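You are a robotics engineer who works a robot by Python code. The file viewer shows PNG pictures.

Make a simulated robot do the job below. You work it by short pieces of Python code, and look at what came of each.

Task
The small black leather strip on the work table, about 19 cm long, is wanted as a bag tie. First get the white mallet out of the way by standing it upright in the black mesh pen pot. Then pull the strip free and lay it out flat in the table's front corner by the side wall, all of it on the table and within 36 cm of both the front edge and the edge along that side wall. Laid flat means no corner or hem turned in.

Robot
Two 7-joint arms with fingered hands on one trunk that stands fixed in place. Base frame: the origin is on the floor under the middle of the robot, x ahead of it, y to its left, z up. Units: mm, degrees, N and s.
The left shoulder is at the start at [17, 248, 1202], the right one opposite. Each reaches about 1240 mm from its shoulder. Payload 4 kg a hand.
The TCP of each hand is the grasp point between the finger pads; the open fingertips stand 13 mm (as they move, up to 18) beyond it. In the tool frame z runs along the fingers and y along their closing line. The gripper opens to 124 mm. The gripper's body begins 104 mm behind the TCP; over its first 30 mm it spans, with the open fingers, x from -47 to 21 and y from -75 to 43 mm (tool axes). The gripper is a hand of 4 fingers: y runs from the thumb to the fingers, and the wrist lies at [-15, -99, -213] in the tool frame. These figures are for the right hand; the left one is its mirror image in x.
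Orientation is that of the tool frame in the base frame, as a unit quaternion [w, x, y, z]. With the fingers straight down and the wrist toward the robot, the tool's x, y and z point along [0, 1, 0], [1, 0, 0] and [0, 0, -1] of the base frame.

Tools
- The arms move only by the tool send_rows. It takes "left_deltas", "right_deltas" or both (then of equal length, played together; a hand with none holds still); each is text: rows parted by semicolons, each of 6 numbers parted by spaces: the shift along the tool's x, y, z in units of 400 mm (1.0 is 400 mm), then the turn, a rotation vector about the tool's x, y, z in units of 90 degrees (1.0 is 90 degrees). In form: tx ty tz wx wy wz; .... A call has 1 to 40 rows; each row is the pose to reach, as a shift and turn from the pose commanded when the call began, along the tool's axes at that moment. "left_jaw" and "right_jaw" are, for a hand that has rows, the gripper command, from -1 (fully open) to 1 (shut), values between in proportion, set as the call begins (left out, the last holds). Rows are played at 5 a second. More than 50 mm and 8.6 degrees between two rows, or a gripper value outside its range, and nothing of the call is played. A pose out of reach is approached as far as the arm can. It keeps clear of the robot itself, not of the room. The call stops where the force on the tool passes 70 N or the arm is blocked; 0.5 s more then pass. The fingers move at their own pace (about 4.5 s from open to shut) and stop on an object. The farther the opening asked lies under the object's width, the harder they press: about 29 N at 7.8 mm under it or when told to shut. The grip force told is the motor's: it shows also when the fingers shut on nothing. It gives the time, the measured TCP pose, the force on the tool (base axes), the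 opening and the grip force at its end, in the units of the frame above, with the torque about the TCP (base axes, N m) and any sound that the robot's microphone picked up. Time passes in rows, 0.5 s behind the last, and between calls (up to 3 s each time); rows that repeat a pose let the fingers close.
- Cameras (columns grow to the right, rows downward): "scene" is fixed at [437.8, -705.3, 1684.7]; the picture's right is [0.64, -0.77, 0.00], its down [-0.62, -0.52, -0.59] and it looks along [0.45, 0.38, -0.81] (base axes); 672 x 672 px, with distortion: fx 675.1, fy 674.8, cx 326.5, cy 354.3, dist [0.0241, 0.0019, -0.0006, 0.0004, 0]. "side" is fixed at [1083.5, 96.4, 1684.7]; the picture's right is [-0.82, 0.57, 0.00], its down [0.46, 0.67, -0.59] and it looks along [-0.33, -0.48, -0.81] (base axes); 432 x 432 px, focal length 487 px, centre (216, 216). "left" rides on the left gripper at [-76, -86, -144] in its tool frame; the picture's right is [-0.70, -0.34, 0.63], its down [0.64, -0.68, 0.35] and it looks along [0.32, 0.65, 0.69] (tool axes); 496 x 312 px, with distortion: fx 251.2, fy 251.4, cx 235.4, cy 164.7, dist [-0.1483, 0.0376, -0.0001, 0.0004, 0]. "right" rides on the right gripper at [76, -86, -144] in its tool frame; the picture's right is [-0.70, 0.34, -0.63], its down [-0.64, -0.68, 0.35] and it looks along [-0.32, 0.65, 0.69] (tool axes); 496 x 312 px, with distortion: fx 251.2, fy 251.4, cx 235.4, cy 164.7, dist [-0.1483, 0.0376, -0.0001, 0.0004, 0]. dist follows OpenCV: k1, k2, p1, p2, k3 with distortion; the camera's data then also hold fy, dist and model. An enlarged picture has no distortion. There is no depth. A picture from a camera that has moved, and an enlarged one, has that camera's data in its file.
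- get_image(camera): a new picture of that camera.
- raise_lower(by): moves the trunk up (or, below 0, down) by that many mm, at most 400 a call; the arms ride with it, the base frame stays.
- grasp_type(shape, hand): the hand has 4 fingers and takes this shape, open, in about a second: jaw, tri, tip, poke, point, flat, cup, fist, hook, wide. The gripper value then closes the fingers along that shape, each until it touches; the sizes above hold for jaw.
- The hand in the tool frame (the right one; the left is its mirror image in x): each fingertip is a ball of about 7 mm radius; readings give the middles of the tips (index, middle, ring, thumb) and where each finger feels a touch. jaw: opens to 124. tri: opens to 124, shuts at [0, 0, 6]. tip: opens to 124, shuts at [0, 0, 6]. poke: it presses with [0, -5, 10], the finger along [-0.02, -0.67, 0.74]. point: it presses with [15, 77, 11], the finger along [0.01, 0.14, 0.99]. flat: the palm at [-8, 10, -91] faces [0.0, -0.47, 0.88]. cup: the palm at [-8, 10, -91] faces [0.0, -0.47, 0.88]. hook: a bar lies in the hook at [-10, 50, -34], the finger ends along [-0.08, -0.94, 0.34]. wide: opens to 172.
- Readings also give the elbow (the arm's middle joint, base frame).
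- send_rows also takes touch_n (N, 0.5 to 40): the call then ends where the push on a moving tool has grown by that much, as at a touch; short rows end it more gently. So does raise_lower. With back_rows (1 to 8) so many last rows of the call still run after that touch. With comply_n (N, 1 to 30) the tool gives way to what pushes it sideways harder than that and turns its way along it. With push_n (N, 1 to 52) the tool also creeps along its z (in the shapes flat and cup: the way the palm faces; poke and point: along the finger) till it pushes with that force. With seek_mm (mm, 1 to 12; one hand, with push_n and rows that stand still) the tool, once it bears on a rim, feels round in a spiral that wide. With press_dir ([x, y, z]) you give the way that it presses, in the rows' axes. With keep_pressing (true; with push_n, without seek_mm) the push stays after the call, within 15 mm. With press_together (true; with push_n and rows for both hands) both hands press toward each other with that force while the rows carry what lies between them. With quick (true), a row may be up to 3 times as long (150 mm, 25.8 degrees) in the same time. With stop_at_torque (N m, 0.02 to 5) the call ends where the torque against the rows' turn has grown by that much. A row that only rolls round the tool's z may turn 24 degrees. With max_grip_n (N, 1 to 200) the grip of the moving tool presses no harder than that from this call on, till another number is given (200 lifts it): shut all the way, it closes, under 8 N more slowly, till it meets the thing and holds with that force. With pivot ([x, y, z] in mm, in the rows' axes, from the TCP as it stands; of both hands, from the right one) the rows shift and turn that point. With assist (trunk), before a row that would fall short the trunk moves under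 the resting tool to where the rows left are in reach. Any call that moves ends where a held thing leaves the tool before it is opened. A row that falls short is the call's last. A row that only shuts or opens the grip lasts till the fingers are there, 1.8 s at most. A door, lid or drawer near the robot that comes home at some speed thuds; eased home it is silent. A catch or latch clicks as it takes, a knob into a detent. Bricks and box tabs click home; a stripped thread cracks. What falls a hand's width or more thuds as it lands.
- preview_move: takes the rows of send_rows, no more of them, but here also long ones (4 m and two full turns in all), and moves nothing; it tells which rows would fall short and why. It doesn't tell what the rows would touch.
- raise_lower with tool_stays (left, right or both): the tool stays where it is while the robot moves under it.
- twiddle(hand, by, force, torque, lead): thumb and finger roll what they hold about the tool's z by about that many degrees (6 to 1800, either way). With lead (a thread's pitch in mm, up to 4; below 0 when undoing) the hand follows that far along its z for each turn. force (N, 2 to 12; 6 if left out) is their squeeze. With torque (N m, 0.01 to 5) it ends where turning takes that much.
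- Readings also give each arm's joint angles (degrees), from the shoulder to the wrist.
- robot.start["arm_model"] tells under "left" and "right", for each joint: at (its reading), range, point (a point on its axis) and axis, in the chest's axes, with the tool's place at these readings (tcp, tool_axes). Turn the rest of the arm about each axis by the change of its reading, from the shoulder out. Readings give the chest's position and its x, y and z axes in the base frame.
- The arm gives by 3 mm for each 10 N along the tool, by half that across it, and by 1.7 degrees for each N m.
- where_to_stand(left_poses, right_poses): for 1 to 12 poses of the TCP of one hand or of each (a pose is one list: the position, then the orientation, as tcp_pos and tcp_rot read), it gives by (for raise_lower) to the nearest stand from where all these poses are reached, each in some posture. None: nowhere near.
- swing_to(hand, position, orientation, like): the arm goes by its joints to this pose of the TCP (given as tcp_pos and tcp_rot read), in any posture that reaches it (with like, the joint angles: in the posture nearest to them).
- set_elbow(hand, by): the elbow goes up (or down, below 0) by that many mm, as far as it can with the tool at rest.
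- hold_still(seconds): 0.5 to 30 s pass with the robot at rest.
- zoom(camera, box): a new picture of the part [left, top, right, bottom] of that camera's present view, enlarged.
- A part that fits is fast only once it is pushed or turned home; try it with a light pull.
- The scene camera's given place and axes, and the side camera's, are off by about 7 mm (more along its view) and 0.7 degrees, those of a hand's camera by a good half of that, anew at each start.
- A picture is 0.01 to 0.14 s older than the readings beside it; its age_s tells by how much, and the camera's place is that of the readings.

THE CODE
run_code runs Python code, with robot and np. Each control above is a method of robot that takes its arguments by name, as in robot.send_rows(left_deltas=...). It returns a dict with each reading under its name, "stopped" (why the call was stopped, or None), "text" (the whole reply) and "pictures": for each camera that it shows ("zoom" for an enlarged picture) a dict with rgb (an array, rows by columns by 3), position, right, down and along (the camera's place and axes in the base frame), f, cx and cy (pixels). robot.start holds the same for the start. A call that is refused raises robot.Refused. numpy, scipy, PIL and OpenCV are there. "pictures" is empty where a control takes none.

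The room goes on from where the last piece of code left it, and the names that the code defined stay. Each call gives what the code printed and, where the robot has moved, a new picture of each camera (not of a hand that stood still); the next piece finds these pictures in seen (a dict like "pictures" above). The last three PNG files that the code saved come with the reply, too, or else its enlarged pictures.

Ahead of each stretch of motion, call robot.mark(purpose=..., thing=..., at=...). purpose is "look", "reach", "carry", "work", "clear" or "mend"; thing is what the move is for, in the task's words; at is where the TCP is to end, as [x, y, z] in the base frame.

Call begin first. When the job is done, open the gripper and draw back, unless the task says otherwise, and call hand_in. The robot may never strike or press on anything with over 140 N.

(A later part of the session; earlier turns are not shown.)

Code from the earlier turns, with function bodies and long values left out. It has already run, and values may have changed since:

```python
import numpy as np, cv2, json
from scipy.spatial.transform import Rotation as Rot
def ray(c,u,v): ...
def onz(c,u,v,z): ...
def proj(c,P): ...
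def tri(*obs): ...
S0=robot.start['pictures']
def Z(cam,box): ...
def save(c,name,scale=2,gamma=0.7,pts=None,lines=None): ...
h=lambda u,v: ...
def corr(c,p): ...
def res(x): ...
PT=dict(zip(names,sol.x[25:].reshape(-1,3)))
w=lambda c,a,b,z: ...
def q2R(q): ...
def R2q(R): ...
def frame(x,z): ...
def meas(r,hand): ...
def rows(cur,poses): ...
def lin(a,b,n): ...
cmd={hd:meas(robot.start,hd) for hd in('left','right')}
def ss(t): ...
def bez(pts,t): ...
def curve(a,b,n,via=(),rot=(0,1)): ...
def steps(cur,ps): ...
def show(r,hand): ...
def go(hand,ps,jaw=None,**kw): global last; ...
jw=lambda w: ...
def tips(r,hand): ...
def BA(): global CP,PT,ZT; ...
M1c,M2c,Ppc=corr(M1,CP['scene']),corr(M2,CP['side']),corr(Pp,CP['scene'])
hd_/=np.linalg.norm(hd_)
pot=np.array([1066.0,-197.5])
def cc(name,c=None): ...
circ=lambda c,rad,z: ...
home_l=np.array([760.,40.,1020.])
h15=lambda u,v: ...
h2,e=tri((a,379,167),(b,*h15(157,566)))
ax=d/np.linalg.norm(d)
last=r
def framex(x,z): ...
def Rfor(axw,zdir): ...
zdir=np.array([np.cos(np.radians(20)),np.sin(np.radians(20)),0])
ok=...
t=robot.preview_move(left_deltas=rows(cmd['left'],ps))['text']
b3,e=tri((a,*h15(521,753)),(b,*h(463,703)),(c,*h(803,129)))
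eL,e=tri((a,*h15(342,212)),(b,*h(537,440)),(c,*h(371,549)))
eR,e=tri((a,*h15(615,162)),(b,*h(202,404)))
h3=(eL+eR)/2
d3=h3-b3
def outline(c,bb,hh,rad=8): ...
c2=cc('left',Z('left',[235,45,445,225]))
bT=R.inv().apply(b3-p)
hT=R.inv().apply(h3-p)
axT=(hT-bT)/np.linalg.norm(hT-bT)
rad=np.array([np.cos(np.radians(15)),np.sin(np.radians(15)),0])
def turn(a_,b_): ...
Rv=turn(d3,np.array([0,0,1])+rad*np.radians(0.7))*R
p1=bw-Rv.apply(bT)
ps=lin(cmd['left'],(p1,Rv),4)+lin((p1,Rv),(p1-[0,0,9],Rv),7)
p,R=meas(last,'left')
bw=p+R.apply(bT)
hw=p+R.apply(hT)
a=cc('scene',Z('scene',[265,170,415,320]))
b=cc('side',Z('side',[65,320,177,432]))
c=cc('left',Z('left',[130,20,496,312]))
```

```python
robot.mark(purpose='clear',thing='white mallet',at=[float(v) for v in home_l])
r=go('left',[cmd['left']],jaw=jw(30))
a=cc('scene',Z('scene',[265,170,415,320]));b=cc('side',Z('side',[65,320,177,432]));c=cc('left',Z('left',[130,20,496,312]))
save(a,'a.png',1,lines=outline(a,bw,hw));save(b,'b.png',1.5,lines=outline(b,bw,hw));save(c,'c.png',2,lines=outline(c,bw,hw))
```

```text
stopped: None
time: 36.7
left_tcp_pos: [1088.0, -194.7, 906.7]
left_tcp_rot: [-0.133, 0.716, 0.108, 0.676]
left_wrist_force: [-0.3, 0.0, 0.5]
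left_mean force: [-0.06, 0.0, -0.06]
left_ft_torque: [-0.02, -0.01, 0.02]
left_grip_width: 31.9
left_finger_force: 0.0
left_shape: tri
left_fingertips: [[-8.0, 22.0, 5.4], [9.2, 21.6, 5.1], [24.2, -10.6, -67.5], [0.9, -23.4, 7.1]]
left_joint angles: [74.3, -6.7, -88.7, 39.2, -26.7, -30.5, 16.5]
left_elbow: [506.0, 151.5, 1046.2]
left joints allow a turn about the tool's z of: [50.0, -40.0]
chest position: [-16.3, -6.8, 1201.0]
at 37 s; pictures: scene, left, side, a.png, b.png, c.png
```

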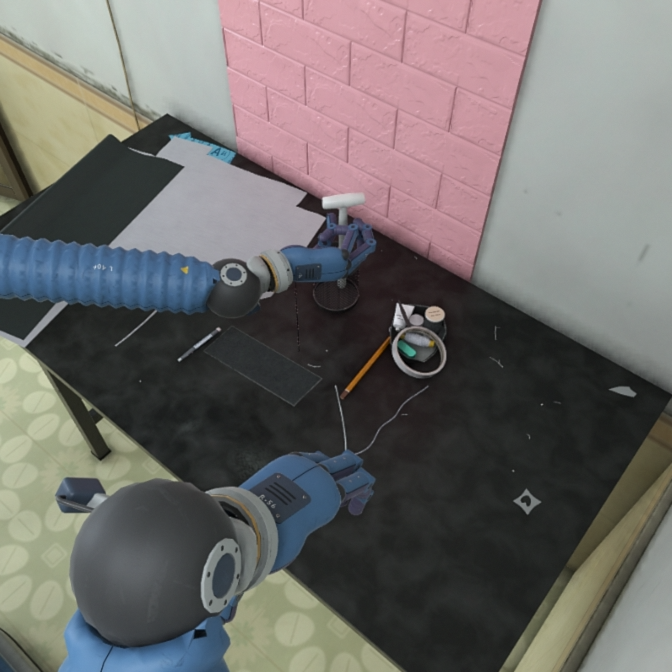

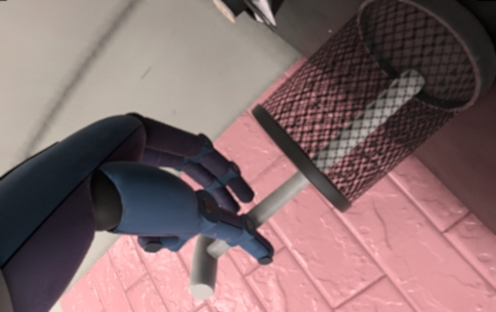

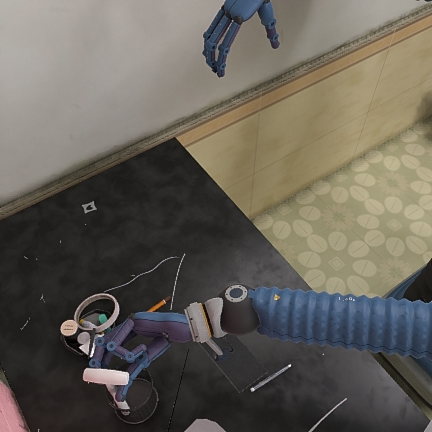

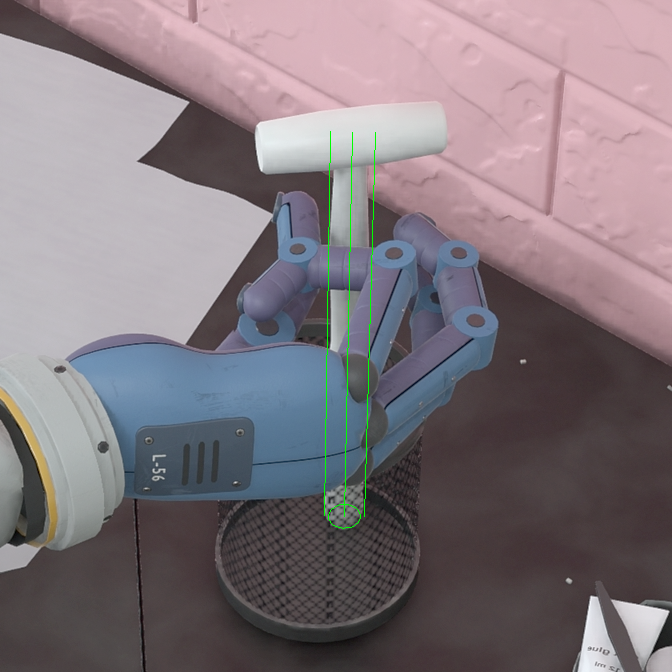

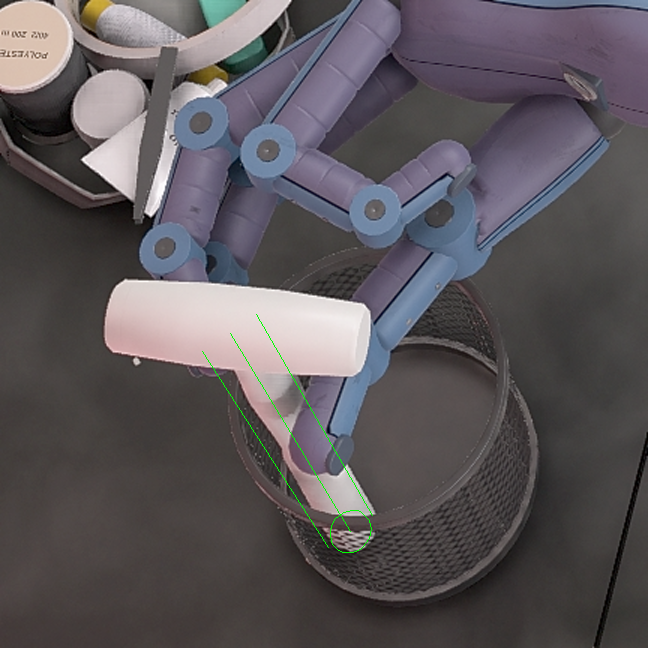

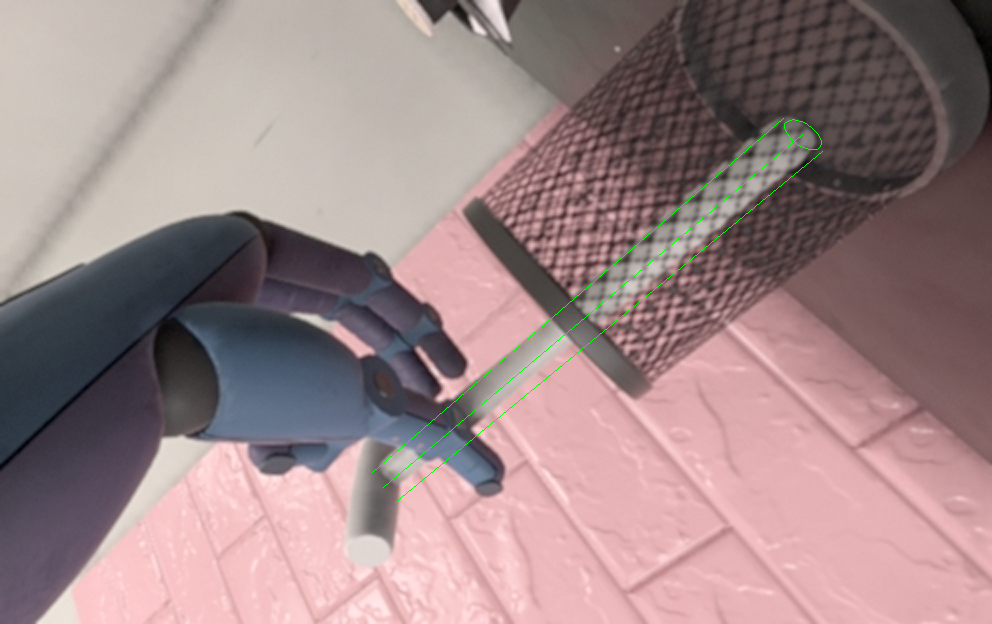

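```python
np.set_printoptions(precision=1)
p,R=cmd['left'];back=-R.apply([0,0,1]);back[2]=0.04
Rdown=frame([0,1,0],[0,0,-1])
home_l=np.array([730.,20.,1040.])
ps=curve(cmd['left'],(home_l,Rdown),30,via=[p+back*150,p+back*260+[0,40,50]],rot=(0.27,1))
print(steps(cmd['left'],ps))
for pp,RR in ps[:14]: print(pp,RR.inv().apply(np.array([1092.4,-191.5,907])-pp),(pp+RR.apply([-76,-86,-144])))
t=robot.preview_move(left_deltas=rows(cmd['left'],ps))['text'];print(t)
if 'every row is in reach' in t and steps(cmd['left'],ps)[1]<8.55:
    robot.mark(purpose='clear',thing='white mallet',at=[float(v) for v in home_l])
    r=go('left',ps,jaw=-1,max_grip_n=200)
sd=cc('side',S0['side']);sc=cc('scene',S0['scene'])
print('wall foot',onz(sd,256,217,0),onz(sd,430,120,0))
```

```text
(np.float64(25.84734968548011), np.float64(7.4263045005372375))
[1086.6 -195.3  906.8] [ 0.5 -1.6  6.7] [ 917.7 -160.9  841.9]
[1082.6 -196.7  907. ] [ 0.5 -1.6 10.9] [ 913.7 -162.3  842.1]
[1076.2 -198.9  907.3] [ 0.5 -1.6 17.7] [ 907.4 -164.6  842.5]
[1067.7 -201.8  907.9] [ 0.4 -1.3 26.7] [ 898.8 -167.4  843.1]
[1057.3 -205.1  908.8] [ 0.  -0.9 37.7] [ 888.4 -170.7  844. ]
[1045.2 -208.6  910.1] [-0.6 -0.1 50.3] [ 876.3 -174.2  845.3]
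[1031.7 -212.1  911.9] [-1.6  1.2 64.3] [ 862.8 -177.8  847. ]
[1017.  -215.3  914.2] [-3.1  3.1 79.3] [ 848.1 -181.   849.3]
[1001.4 -218.   917.1] [-4.5  6.4 95. ] [ 832.1 -184.9  852.7]
[ 985.1 -219.7  920.6] [ -4.7  12.  111.1] [ 814.3 -190.8  858.1]
[ 968.2 -220.3  924.8] [ -3.5  20.4 127.1] [ 795.3 -198.1  865.5]
[ 951.  -219.3  929.7] [ -0.9  32.3 142.3] [ 775.6 -206.2  875.2]
[ 933.5 -216.5  935.3] [  2.9  48.  156. ] [ 755.8 -214.2  887.3]
[ 916.1 -211.7  941.5] [  7.3  67.6 167.5] [ 736.5 -221.5  901.9]
every row is in reach
left fingertips at the last pose, as now bent (base frame): [[751.0, 12.0, 1035.0], [751.0, 29.0, 1036.0], [719.0, 44.0, 1108.0], [706.0, 20.0, 1033.0]]
stopped: None
time: 43.8
left_tcp_pos: [728.8, 17.1, 1041.0]
left_tcp_rot: [-0.002, 0.706, 0.708, -0.001]
left_wrist_force: [0.0, 0.5, 0.5]
left_ft_torque: [-0.06, -0.02, -0.02]
left_grip_width: 116.3
left_finger_force: 0.0
left_shape: tri
left_fingertips: [[-9.1, 68.5, 5.6], [7.7, 69.0, 4.7], [24.2, -10.6, -67.5], [-0.7, -68.7, 0.7]]
left_joint angles: [58.5, 14.9, -40.4, 108.1, 25.7, -112.2, 47.0]
left_elbow: [458.8, 357.6, 943.5]
left joints allow a turn about the tool's z of: [230.0, -110.0]
chest position: [-17.4, -3.9, 1201.9]
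wall foot [ 252.6 -816.2    0. ] [-830.7 -799.4    0. ]
at 44 s; pictures: scene, left, side
```

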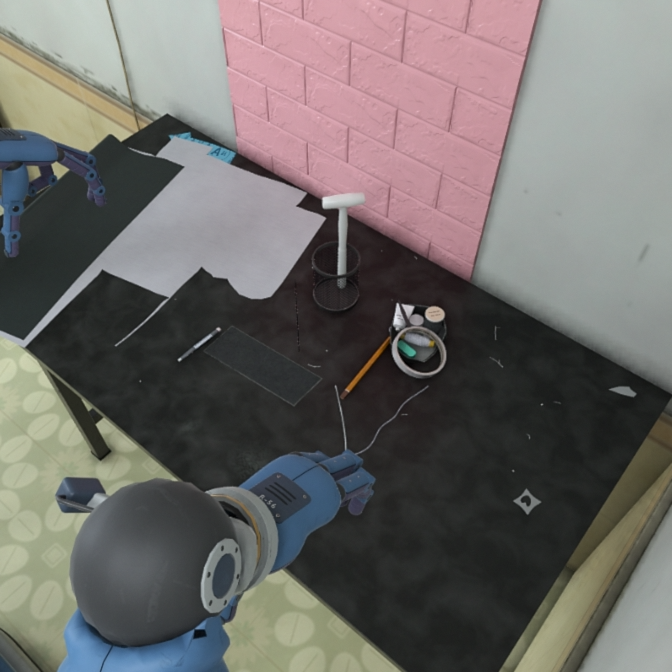

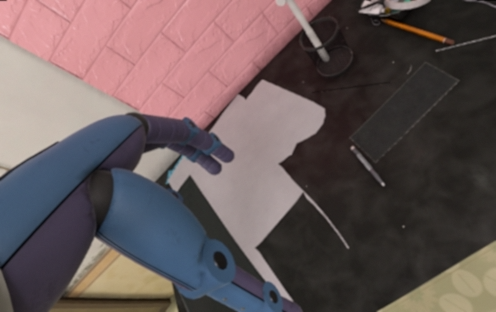

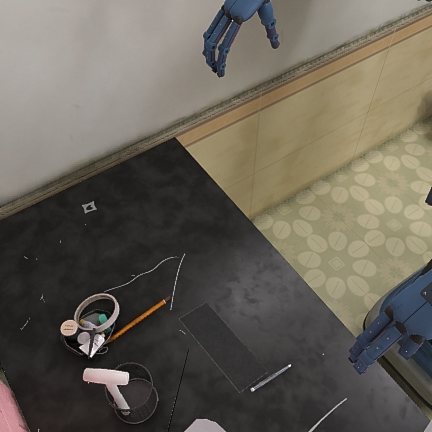

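```python
a=cc('scene',Z('scene',[170,290,350,470]));b=cc('side',Z('side',[160,270,300,410]))
cs=[PT[n] for n in('sFL','sNL','sNR','sFR')]
save(a,'a.png',1.5,pts=cs);save(b,'b.png',2,pts=cs)
Rs=Rot.from_euler('z',4,degrees=True)*Rdown*Rot.from_euler('x',2.2,degrees=True)
print(Rs.apply([[8,22,5],[-9,22,5],[-25,23,0],[0,-23,6.8]]))
Cs=np.array([875.5,-270.,762.5]);Ce=np.array([748.,-632.,762.5])
ps=curve(cmd['right'],(Cs+[0,0,18],Rs),20,via=[Cs+[-60,-10,200]])
print(steps(cmd['right'],ps))
ps2=curve((Cs,Rs),(Ce,Rs),16,via=[[760,-365,762.5],[735,-400,762.5],[748,-500,762.5]])
print(robot.preview_move(right_deltas=rows(cmd['right'],ps+ps2))['text'])
sh=np.array([17,-248,1202.])
def elbmin(p,R):
    wv=p+R.apply([-15,-99,-213])-sh;D_=np.linalg.norm(wv);u=wv/D_;s=(521**2-481**2+D_**2)/(2*D_)
    return round(sh[1]+s*u[1]-np.sqrt(521**2-s*s)*np.sqrt(1-u[1]**2))
print([elbmin(*q) for q in ps+ps2])
```

```text
[[ 21.2   9.5  -5.8]
 [ 22.4  -7.5  -5.8]
 [ 24.7 -23.3  -0.9]
 [-23.2  -1.6  -5.9]]
(np.float64(41.97625357566994), np.float64(0.3385042487586562))
every row is in reach
right fingertips at the last pose, as now bent (base frame): [[814.0, -618.0, 758.0], [816.0, -635.0, 758.0], [818.0, -652.0, 763.0], [678.0, -636.0, 767.0]]
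[-767, -766, -763, -758, -750, -740, -727, -711, -694, -676, -658, -641, -626, -612, -600, -591, -583, -578, -575, -574, -576, -590, -608, -629, -648, -665, -680, -692, -702, -710, -716, -721, -724, -726, -727, -727]
at 47 s; pictures: scene, side, a.png, b.png
```

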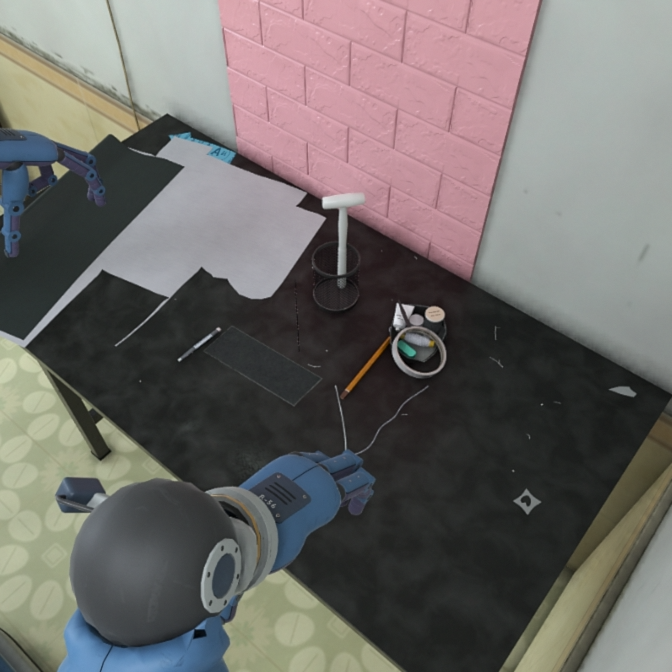

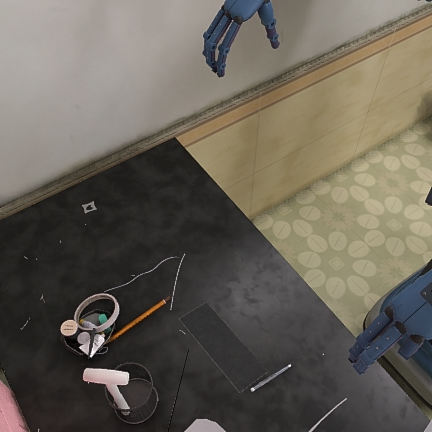

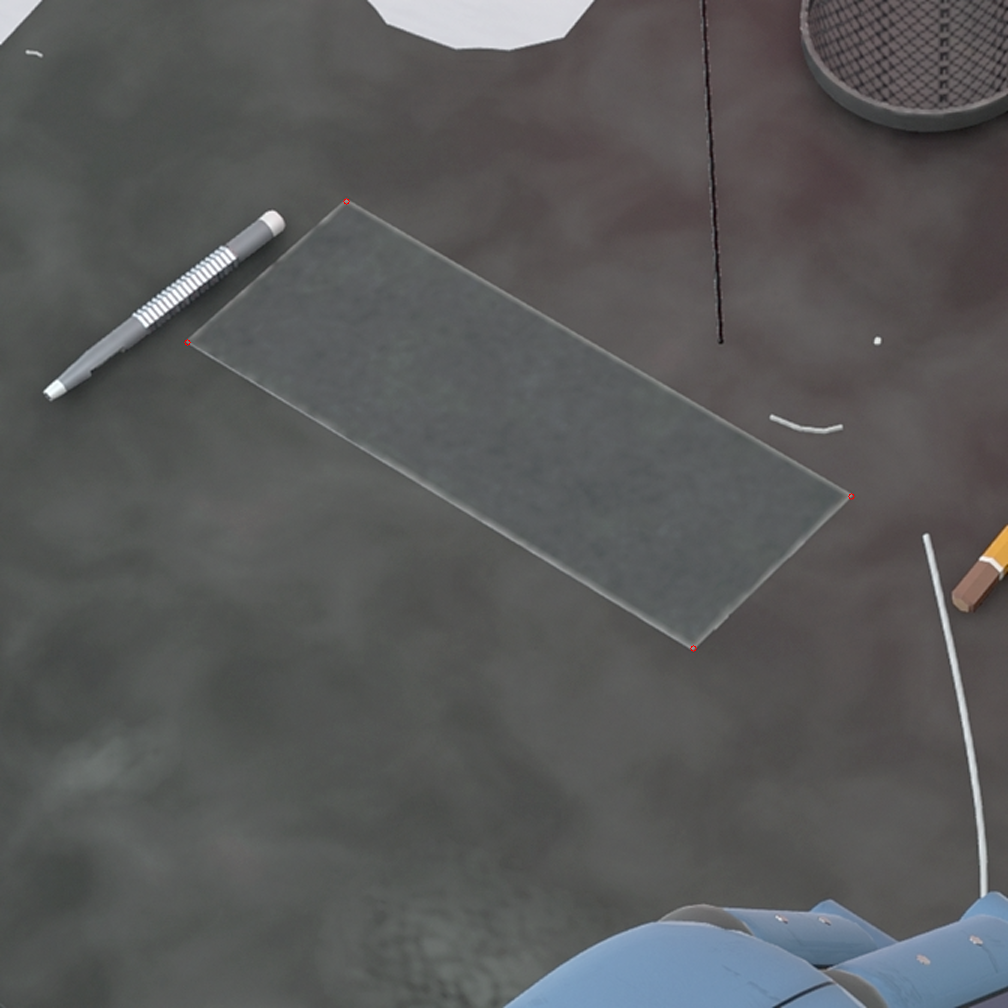

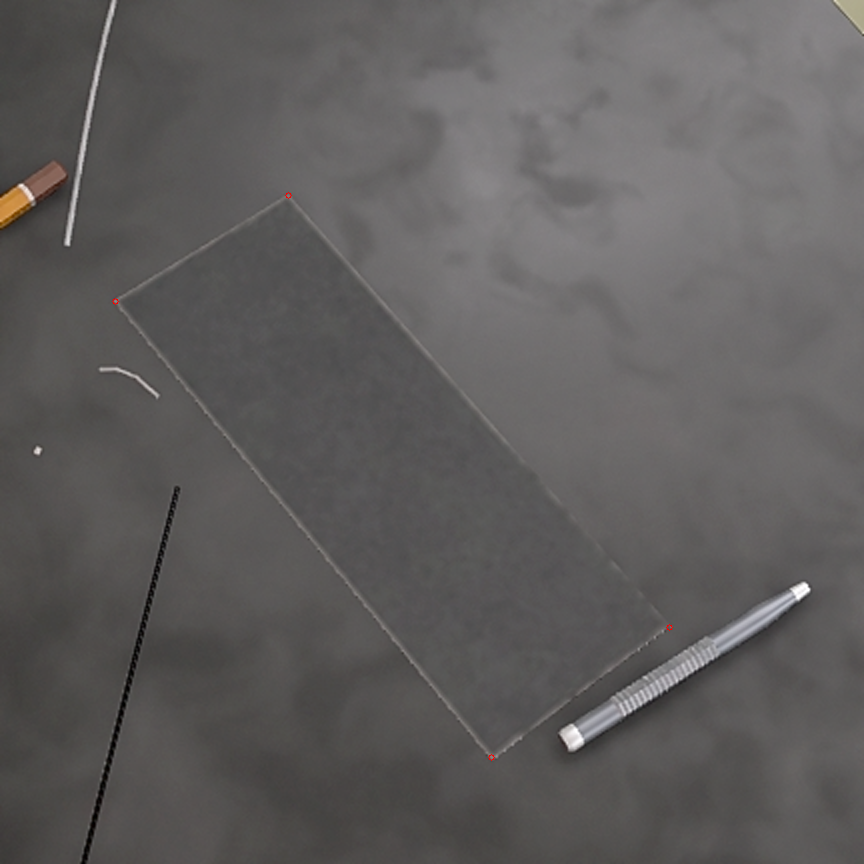

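```python
ps=curve(cmd['right'],(Cs+[0,0,12],Rs),20,via=[Cs+[-60,0,200]])
robot.mark(purpose='reach',thing='black leather strip',at=[float(v) for v in Cs])
r=go('right',ps,jaw=jw(32))
T=tips(last,'right');print(T)
c=cc('right',Z('right',[70,110,350,312]));b=cc('side',Z('side',[150,260,290,400]))
save(c,'c.png',2,pts=cs+list(T)+[PT['dot'],PT['wire']]);save(b,'b.png',2,pts=cs+list(T))
```

```text
stopped: None
time: 51.7
right_tcp_pos: [874.1, -270.6, 777.5]
right_tcp_rot: [-0.013, 0.683, 0.73, -0.013]
right_wrist_force: [-0.1, 0.7, 0.1]
right_ft_torque: [0.03, -0.02, 0.0]
right_grip_width: 33.7
right_finger_force: 0.0
right_shape: jaw
right_fingertips: [[7.2, 22.6, 5.2], [-9.1, 23.7, 5.5], [-25.0, 23.2, 0.4], [-0.4, -24.6, 7.3]]
right_joint angles: [46.3, 30.9, -37.6, 84.9, 33.0, -74.0, 25.7]
right_elbow: [356.4, -494.6, 893.9]
right joints allow a turn about the tool's z of: [190.0, -180.0]
chest position: [-16.4, -0.3, 1202.3]
[[ 896.  -261.9  771.5]
 [ 898.1 -278.1  771.1]
 [ 898.9 -294.   776.2]
 [ 849.3 -272.6  771.1]]
at 52 s; pictures: scene, right, side, c.png, b.png
```

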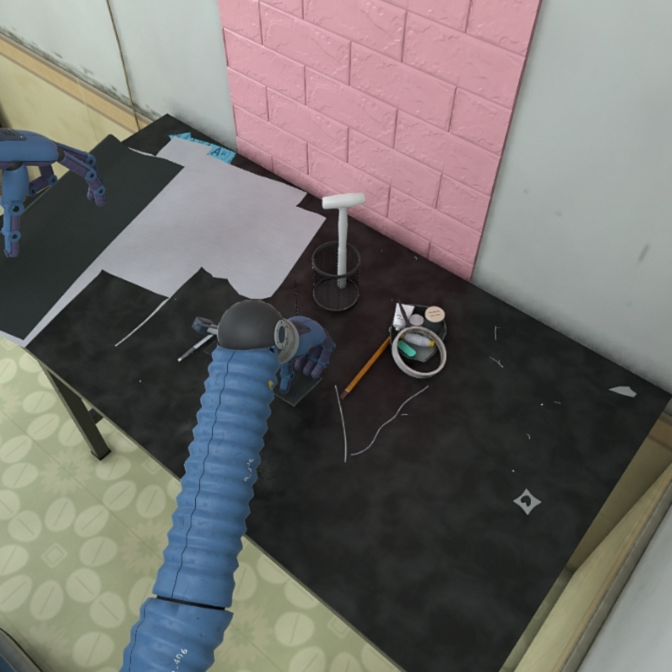

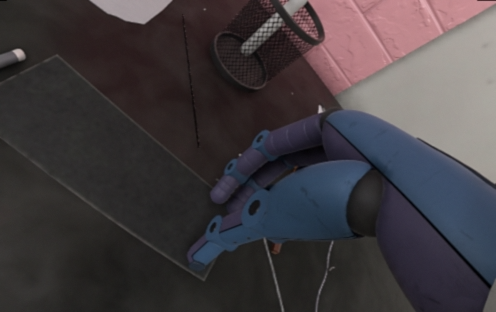

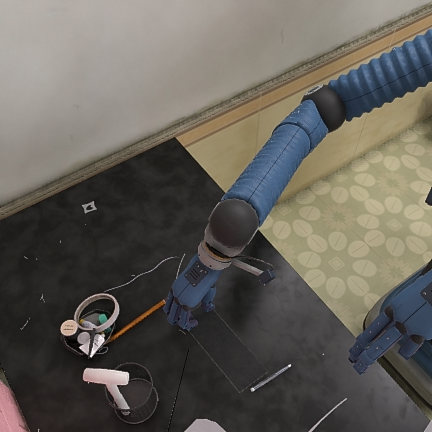

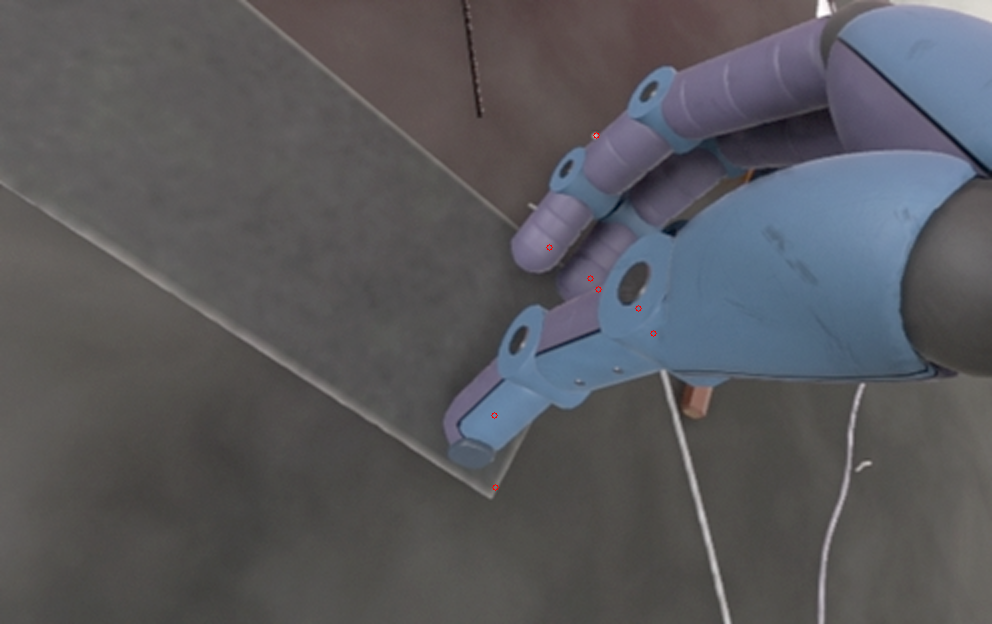

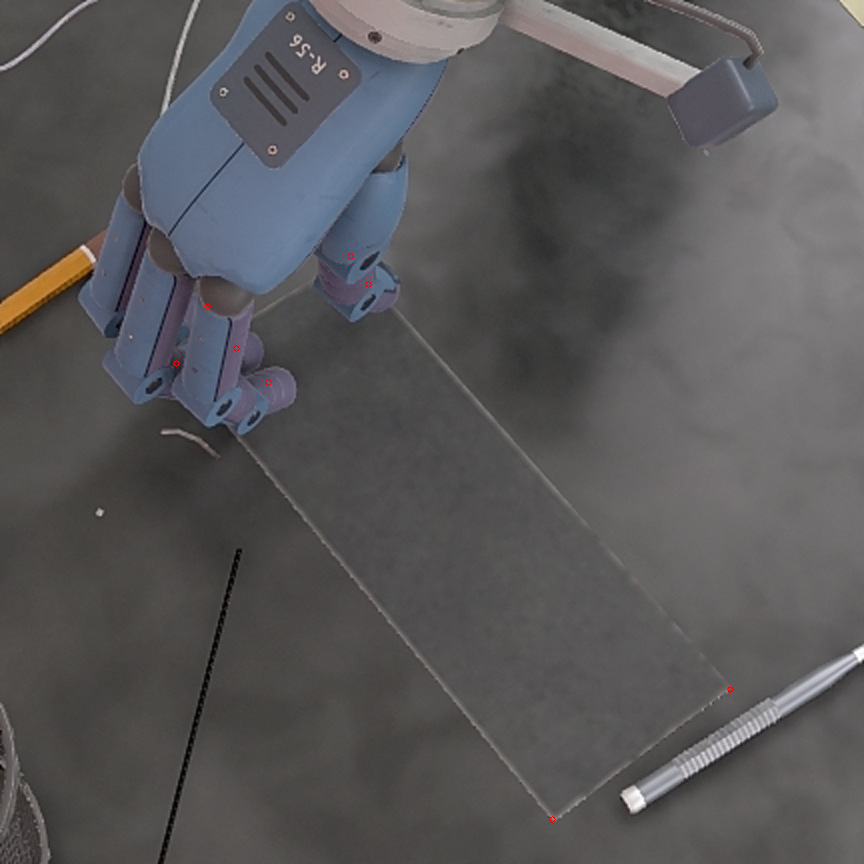

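```python
cmd['right']=meas(last,'right')
r=go('right',lin(cmd['right'],(np.array([875.,-270.,758.]),Rs),7),touch_n=2.5)
p0=cmd['right'][0].copy();print(tips(last,'right'))
if r['stopped']:
    robot.mark(purpose='work',thing='black leather strip',at=[float(v) for v in Ce])
    r=go('right',[(p0,Rs)]+curve((p0,Rs),(p0+[-28,-28,0],Rs),6),push_n=4)
    T=tips(last,'right');print(T)
c=cc('right',Z('right',[0,40,350,312]));b=cc('side',Z('side',[150,260,290,400]))
save(c,'c.png',2,pts=cs+list(T));save(b,'b.png',2,pts=cs+list(T))
```

```text
stopped: stopped in row 7 (right hand): the force on the tool changed by as much as was asked; the commanded pose now lies on the row's line, as far along as the tool got
time: 55.6
right_tcp_pos: [874.6, -268.4, 764.4]
right_tcp_rot: [-0.013, 0.683, 0.73, -0.013]
right_wrist_force: [0.1, -0.1, 1.0]
right_ft_torque: [-0.03, 0.02, 0.01]
right_grip_width: 33.0
right_finger_force: 0.1
right_shape: jaw
right_fingertips: [[7.2, 22.6, 5.2], [-9.1, 23.7, 5.5], [-25.0, 23.2, 0.4], [-0.4, -24.6, 7.3]]
right_joint angles: [45.7, 30.6, -37.7, 83.9, 32.6, -72.9, 25.5]
right_elbow: [354.3, -492.6, 889.7]
right joints allow a turn about the tool's z of: [90.0, -180.0]
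chest position: [-16.5, -0.3, 1202.3]
stopped in row 7 (right hand): the force on the tool changed by as much as was asked; the commanded pose now lies on the row's line, as far along as the tool got
[[ 896.5 -259.7  758.4]
 [ 898.6 -275.9  758. ]
 [ 899.4 -291.8  763.1]
 [ 849.8 -270.4  758. ]]
stopped: None
time: 57.4
right_tcp_pos: [846.7, -297.4, 764.4]
right_tcp_rot: [-0.014, 0.68, 0.733, -0.014]
right_wrist_force: [0.9, 1.0, 5.0]
right_ft_torque: [0.02, 0.05, 0.01]
right_grip_width: 32.2
right_finger_force: 0.1
right_shape: jaw
right_fingertips: [[8.0, 22.3, 4.2], [-9.1, 23.7, 5.5], [-25.0, 23.2, 0.4], [-0.4, -24.6, 7.3]]
right_joint angles: [42.8, 34.2, -36.2, 88.3, 34.3, -73.0, 25.1]
right_elbow: [328.6, -519.7, 887.4]
right joints allow a turn about the tool's z of: [80.0, -190.0]
chest position: [-16.7, -2.3, 1202.3]
[[ 868.2 -287.8  759.3]
 [ 870.8 -304.7  758. ]
 [ 871.7 -320.6  763. ]
 [ 821.9 -299.7  758.1]]
at 57 s; pictures: scene, right, side, c.png, b.png
```

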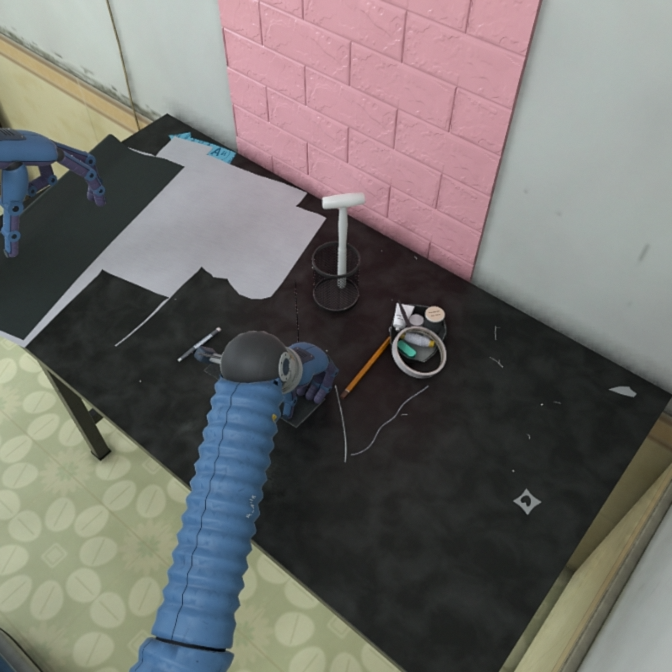

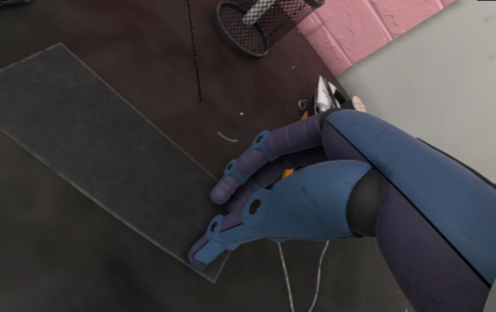

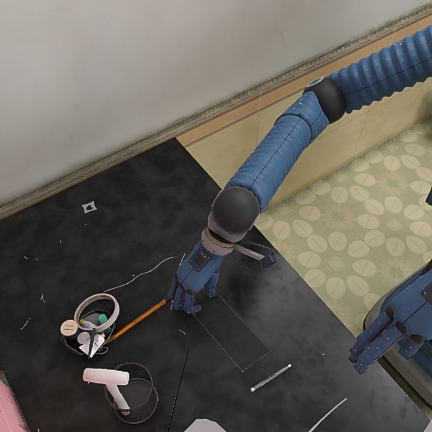

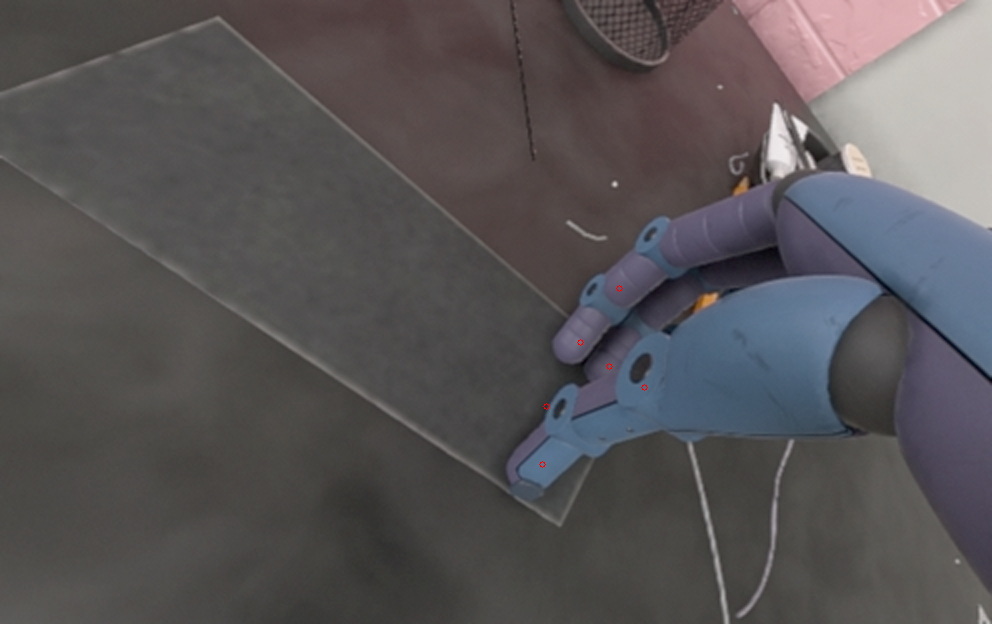

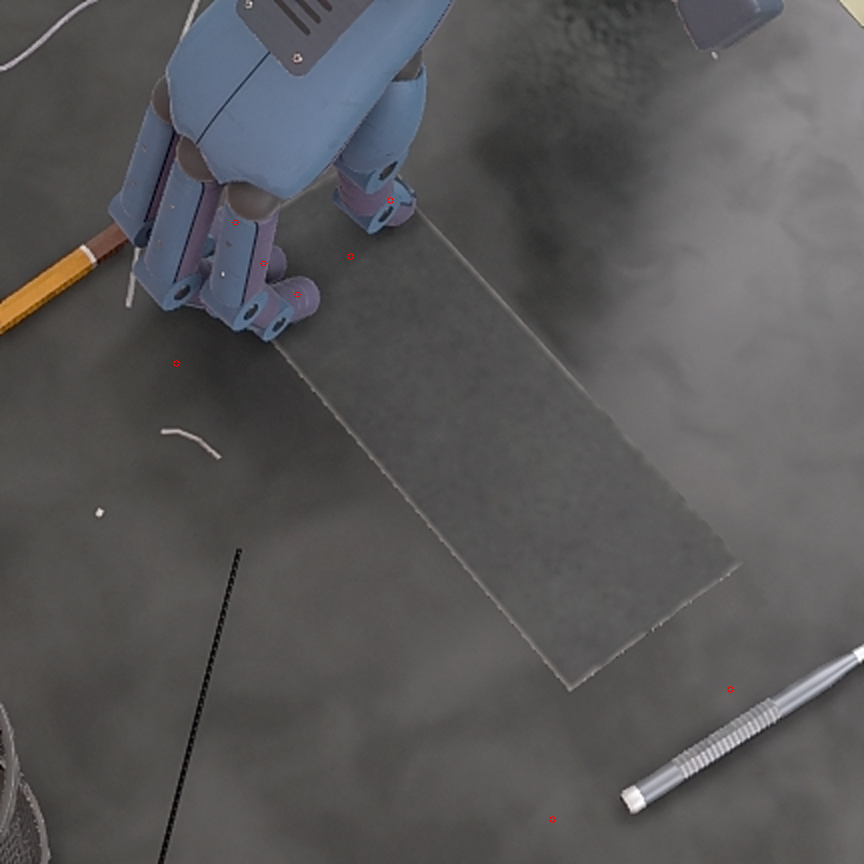

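```python
p0,R0=cmd['right'];z=p0[2]
Ce=np.array([742.,-638.,z])
ps=curve((p0,R0),(Ce,R0),28,via=[[760,-370,z],[730,-385,z],[742,-480,z]])
print(steps(cmd['right'],ps))
w0,w1=PT['wire'][:2],PT['wire2'][:2]
def dseg(q):
    t=np.clip((q-w0)@(w1-w0)/np.sum((w1-w0)**2),0,1);return np.linalg.norm(q-w0-t*(w1-w0))
clr=min(dseg(p[:2]+np.array([38,-25])+s*np.array([-15,193])) for p,_ in ps for s in np.linspace(0,1,30));print('clearance to thread',clr)
if clr>8:
    robot.mark(purpose='work',thing='black leather strip',at=[float(v) for v in Ce])
    r=go('right',ps,push_n=4)
    T=tips(last,'right');print(T)
```

```text
(np.float64(20.908609380526478), np.float64(3.975693351829395e-16))
clearance to thread 20.973965680597374
stopped: None
time: 63.6
right_tcp_pos: [741.7, -637.4, 762.9]
right_tcp_rot: [-0.014, 0.68, 0.733, -0.015]
right_wrist_force: [-0.2, 0.2, 2.4]
right_ft_torque: [0.0, 0.05, -0.02]
right_grip_width: 33.9
right_finger_force: 0.0
right_shape: jaw
right_fingertips: [[7.6, 22.6, 3.6], [-9.2, 23.6, 4.6], [-25.0, 23.2, 0.4], [-0.6, -25.4, 8.4]]
right_joint angles: [27.5, 58.9, -21.4, 86.1, 59.5, -60.0, 3.6]
right_elbow: [166.6, -687.2, 965.2]
right joints allow a turn about the tool's z of: [110.0, -170.0]
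chest position: [-17.6, -3.6, 1201.6]
[[ 763.5 -628.1  758.4]
 [ 765.7 -644.8  757.3]
 [ 766.7 -660.6  761.5]
 [ 716.1 -639.9  755.5]]
at 64 s; pictures: scene, right, side
```

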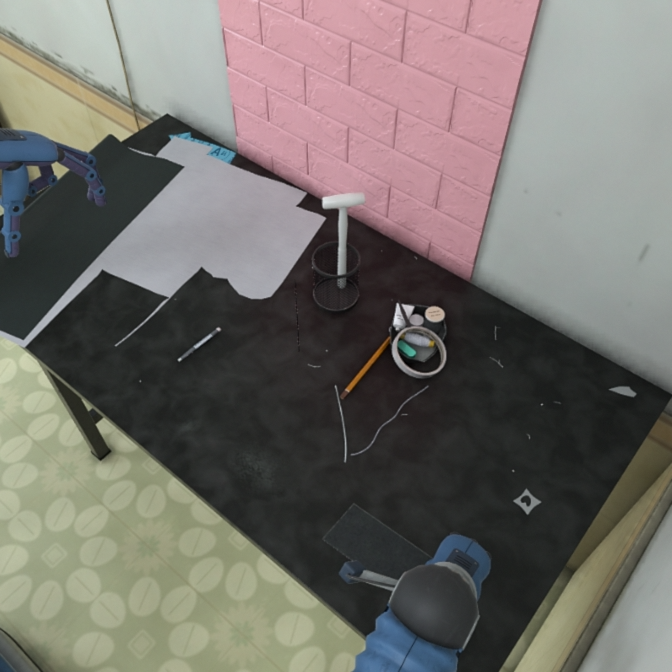

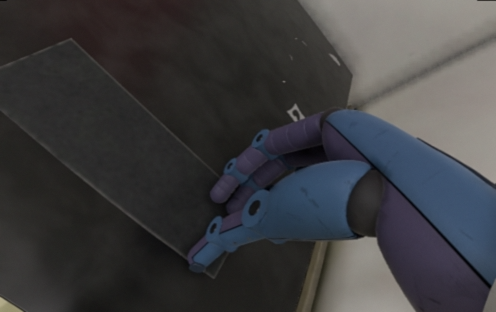

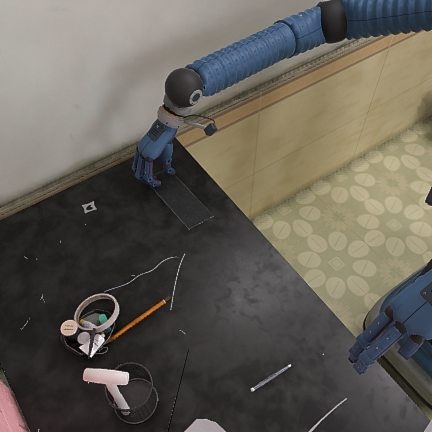

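```python
sd=cc('side');cr=cc('right')
tail=[onz(sd,190,229,749.5),onz(sd,213.5,216.5,749.5)];print(tail,onz(cr,214,277,749.5))
p0,R0=cmd['right'];home_r=np.array([685.,-440.,1000.])
ps=curve((p0,R0),(home_r,Rdown),17,via=[p0+[0,0,110],p0+[-10,40,200]],rot=(0.3,1))
print(steps(cmd['right'],ps),[elbmin(*q) for q in ps])
t=robot.preview_move(right_deltas=rows(cmd['right'],ps))['text'];print(t)
if max(q[1] for q in tail)<-420 and 'every row is in reach' in t and min(elbmin(*q) for q in ps)>-752:
    robot.mark(purpose='clear',thing='black leather strip',at=[float(v) for v in home_r])
    r=go('right',ps,jaw=-1)
    a=cc('scene',Z('scene',[300,460,512,672]));b=cc('side',Z('side',[115,125,245,255]));c=cc('scene',Z('scene',[265,175,415,325]))
    save(a,'a.png',1.5);save(b,'b.png',2);save(c,'c.png',1)
```

```text
[array([ 771. , -470.9,  749.5]), array([ 705. , -469.5,  749.5])] [ 710.6 -661.3  749.5]
(np.float64(28.815099349854478), np.float64(0.6123158780592788)) [-730, -732, -733, -735, -737, -739, -741, -742, -743, -744, -744, -743, -742, -741, -739, -738, -737]
every row is in reach
right fingertips at the last pose, as now bent (base frame): [[708.0, -431.0, 994.0], [708.0, -448.0, 994.0], [708.0, -464.0, 999.0], [661.0, -440.0, 992.0]]
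stopped: None
time: 69.3
right_tcp_pos: [686.5, -438.9, 999.9]
right_tcp_rot: [0.002, 0.708, 0.706, -0.003]
right_wrist_force: [0.0, -0.2, 0.6]
right_ft_torque: [-0.01, -0.01, 0.0]
right_grip_width: 118.1
right_finger_force: 0.1
right_shape: jaw
right_fingertips: [[8.3, 68.8, 5.0], [-8.4, 68.6, 4.9], [-26.0, 68.9, 0.4], [-0.4, -69.0, 1.0]]
right_joint angles: [41.0, 58.6, -22.5, 115.1, 52.8, -87.5, 32.8]
right_elbow: [215.6, -687.2, 1003.8]
right joints allow a turn about the tool's z of: [130.0, -210.0]
chest position: [-17.3, -3.3, 1201.7]
at 69 s; pictures: scene, right, side, a.png, b.png, c.png
```

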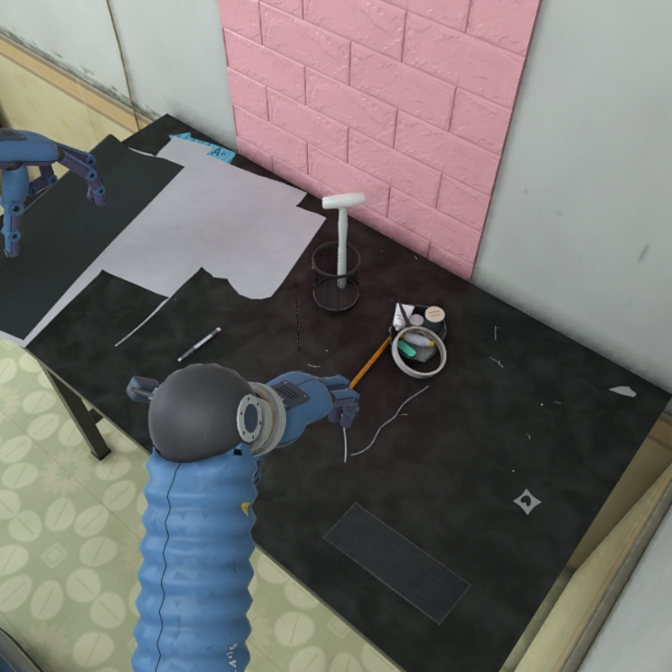

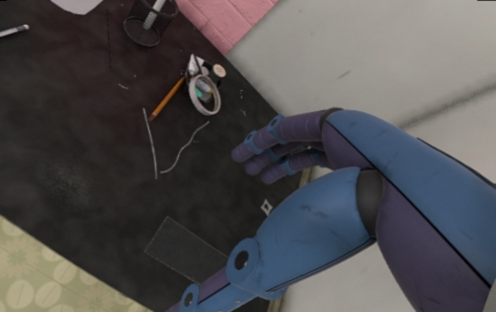

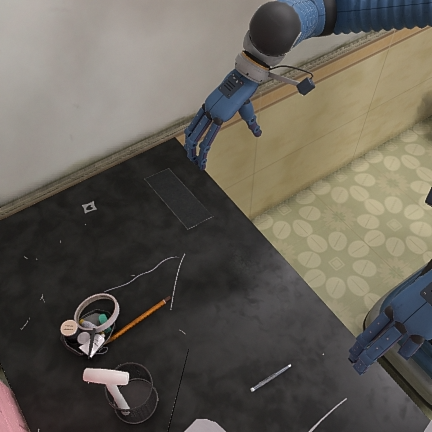

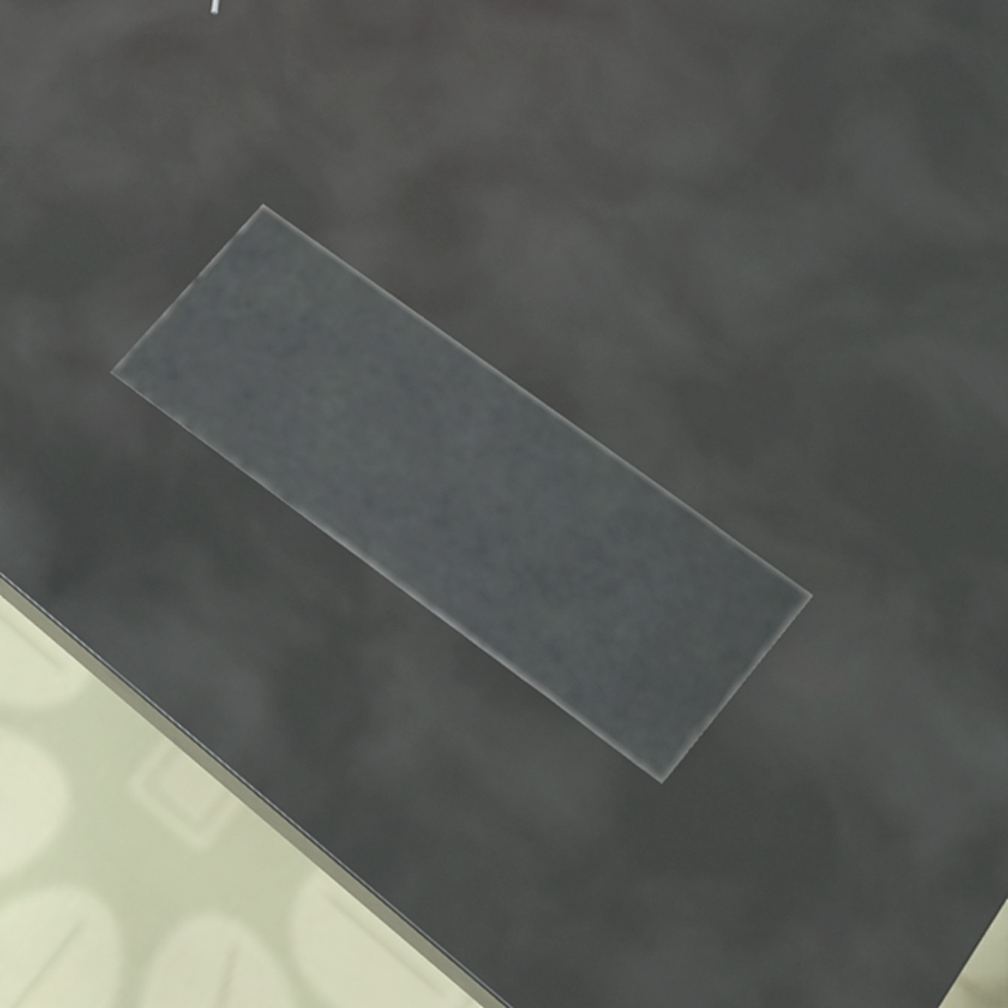

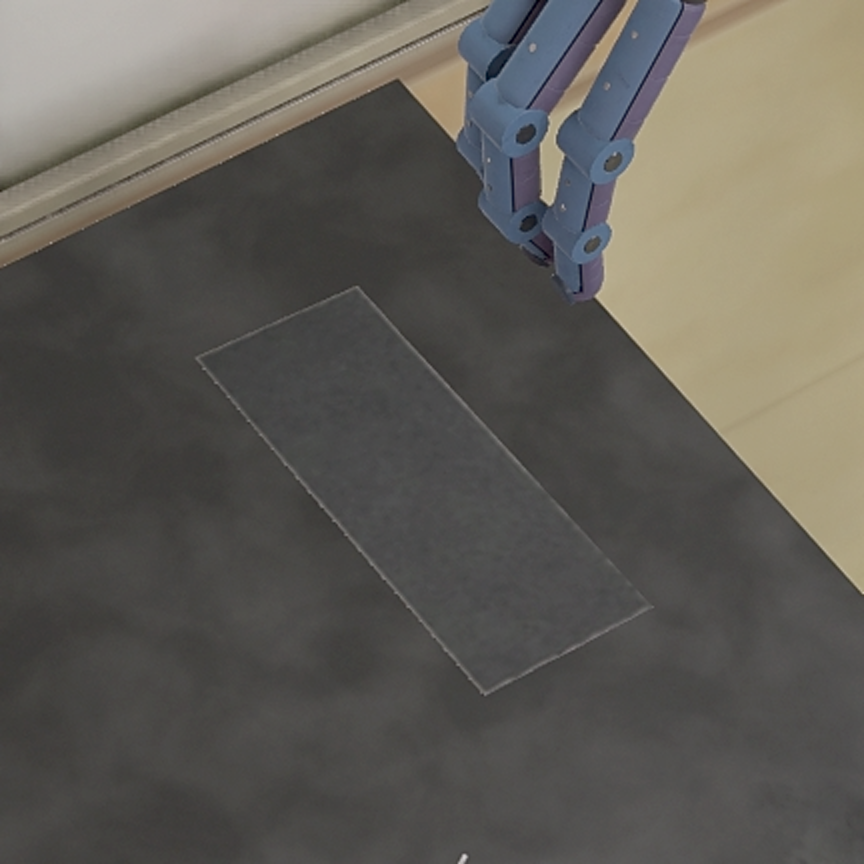

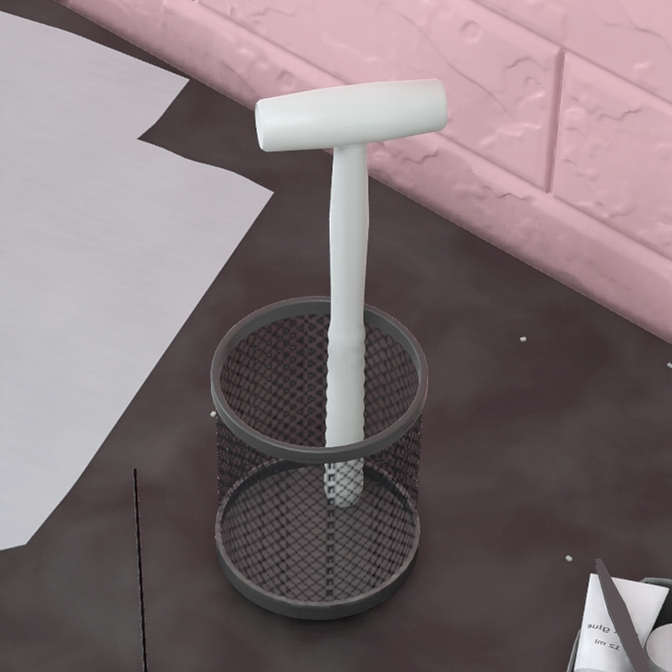

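```python
K=onz(b,*h(399,79),748.3);print('table corner',K)
for pa,pb in [((263,205),(484,695)),((111,373),(653,606)),((662,783),(358,286)),((812,595),(196,358))]:
    P,e=tri((a,*h15(*pa)),(b,*h(*pb)));print(P,e,'from front %.0f, from wall-side edge %.0f'%(P[0]-K[0],P[1]-K[1]))
print('pot rim centre',onz(c,319,375,845),'was',onz(Ppc,335,234,845))
```

```text
table corner [ 639.5 -751.4  748.3]
[ 775.7 -472.7  749.1] [0.3, 0.3] from front 136, from wall-side edge 279
[ 704.8 -470.9  749.4] [0.2, 0.2] from front 65, from wall-side edge 281
[ 712.2 -663.2  749.1] [0.3, 0.3] from front 73, from wall-side edge 88
[ 782.3 -667.2  749. ] [0.2, 0.2] from front 143, from wall-side edge 84
pot rim centre [1067.  -198.2  845. ] was [1066.3 -198.   845. ]
at 69 s; pictures: none, as the robot has not moved
```

Request:
hand_in()

```text
Handed in.
```

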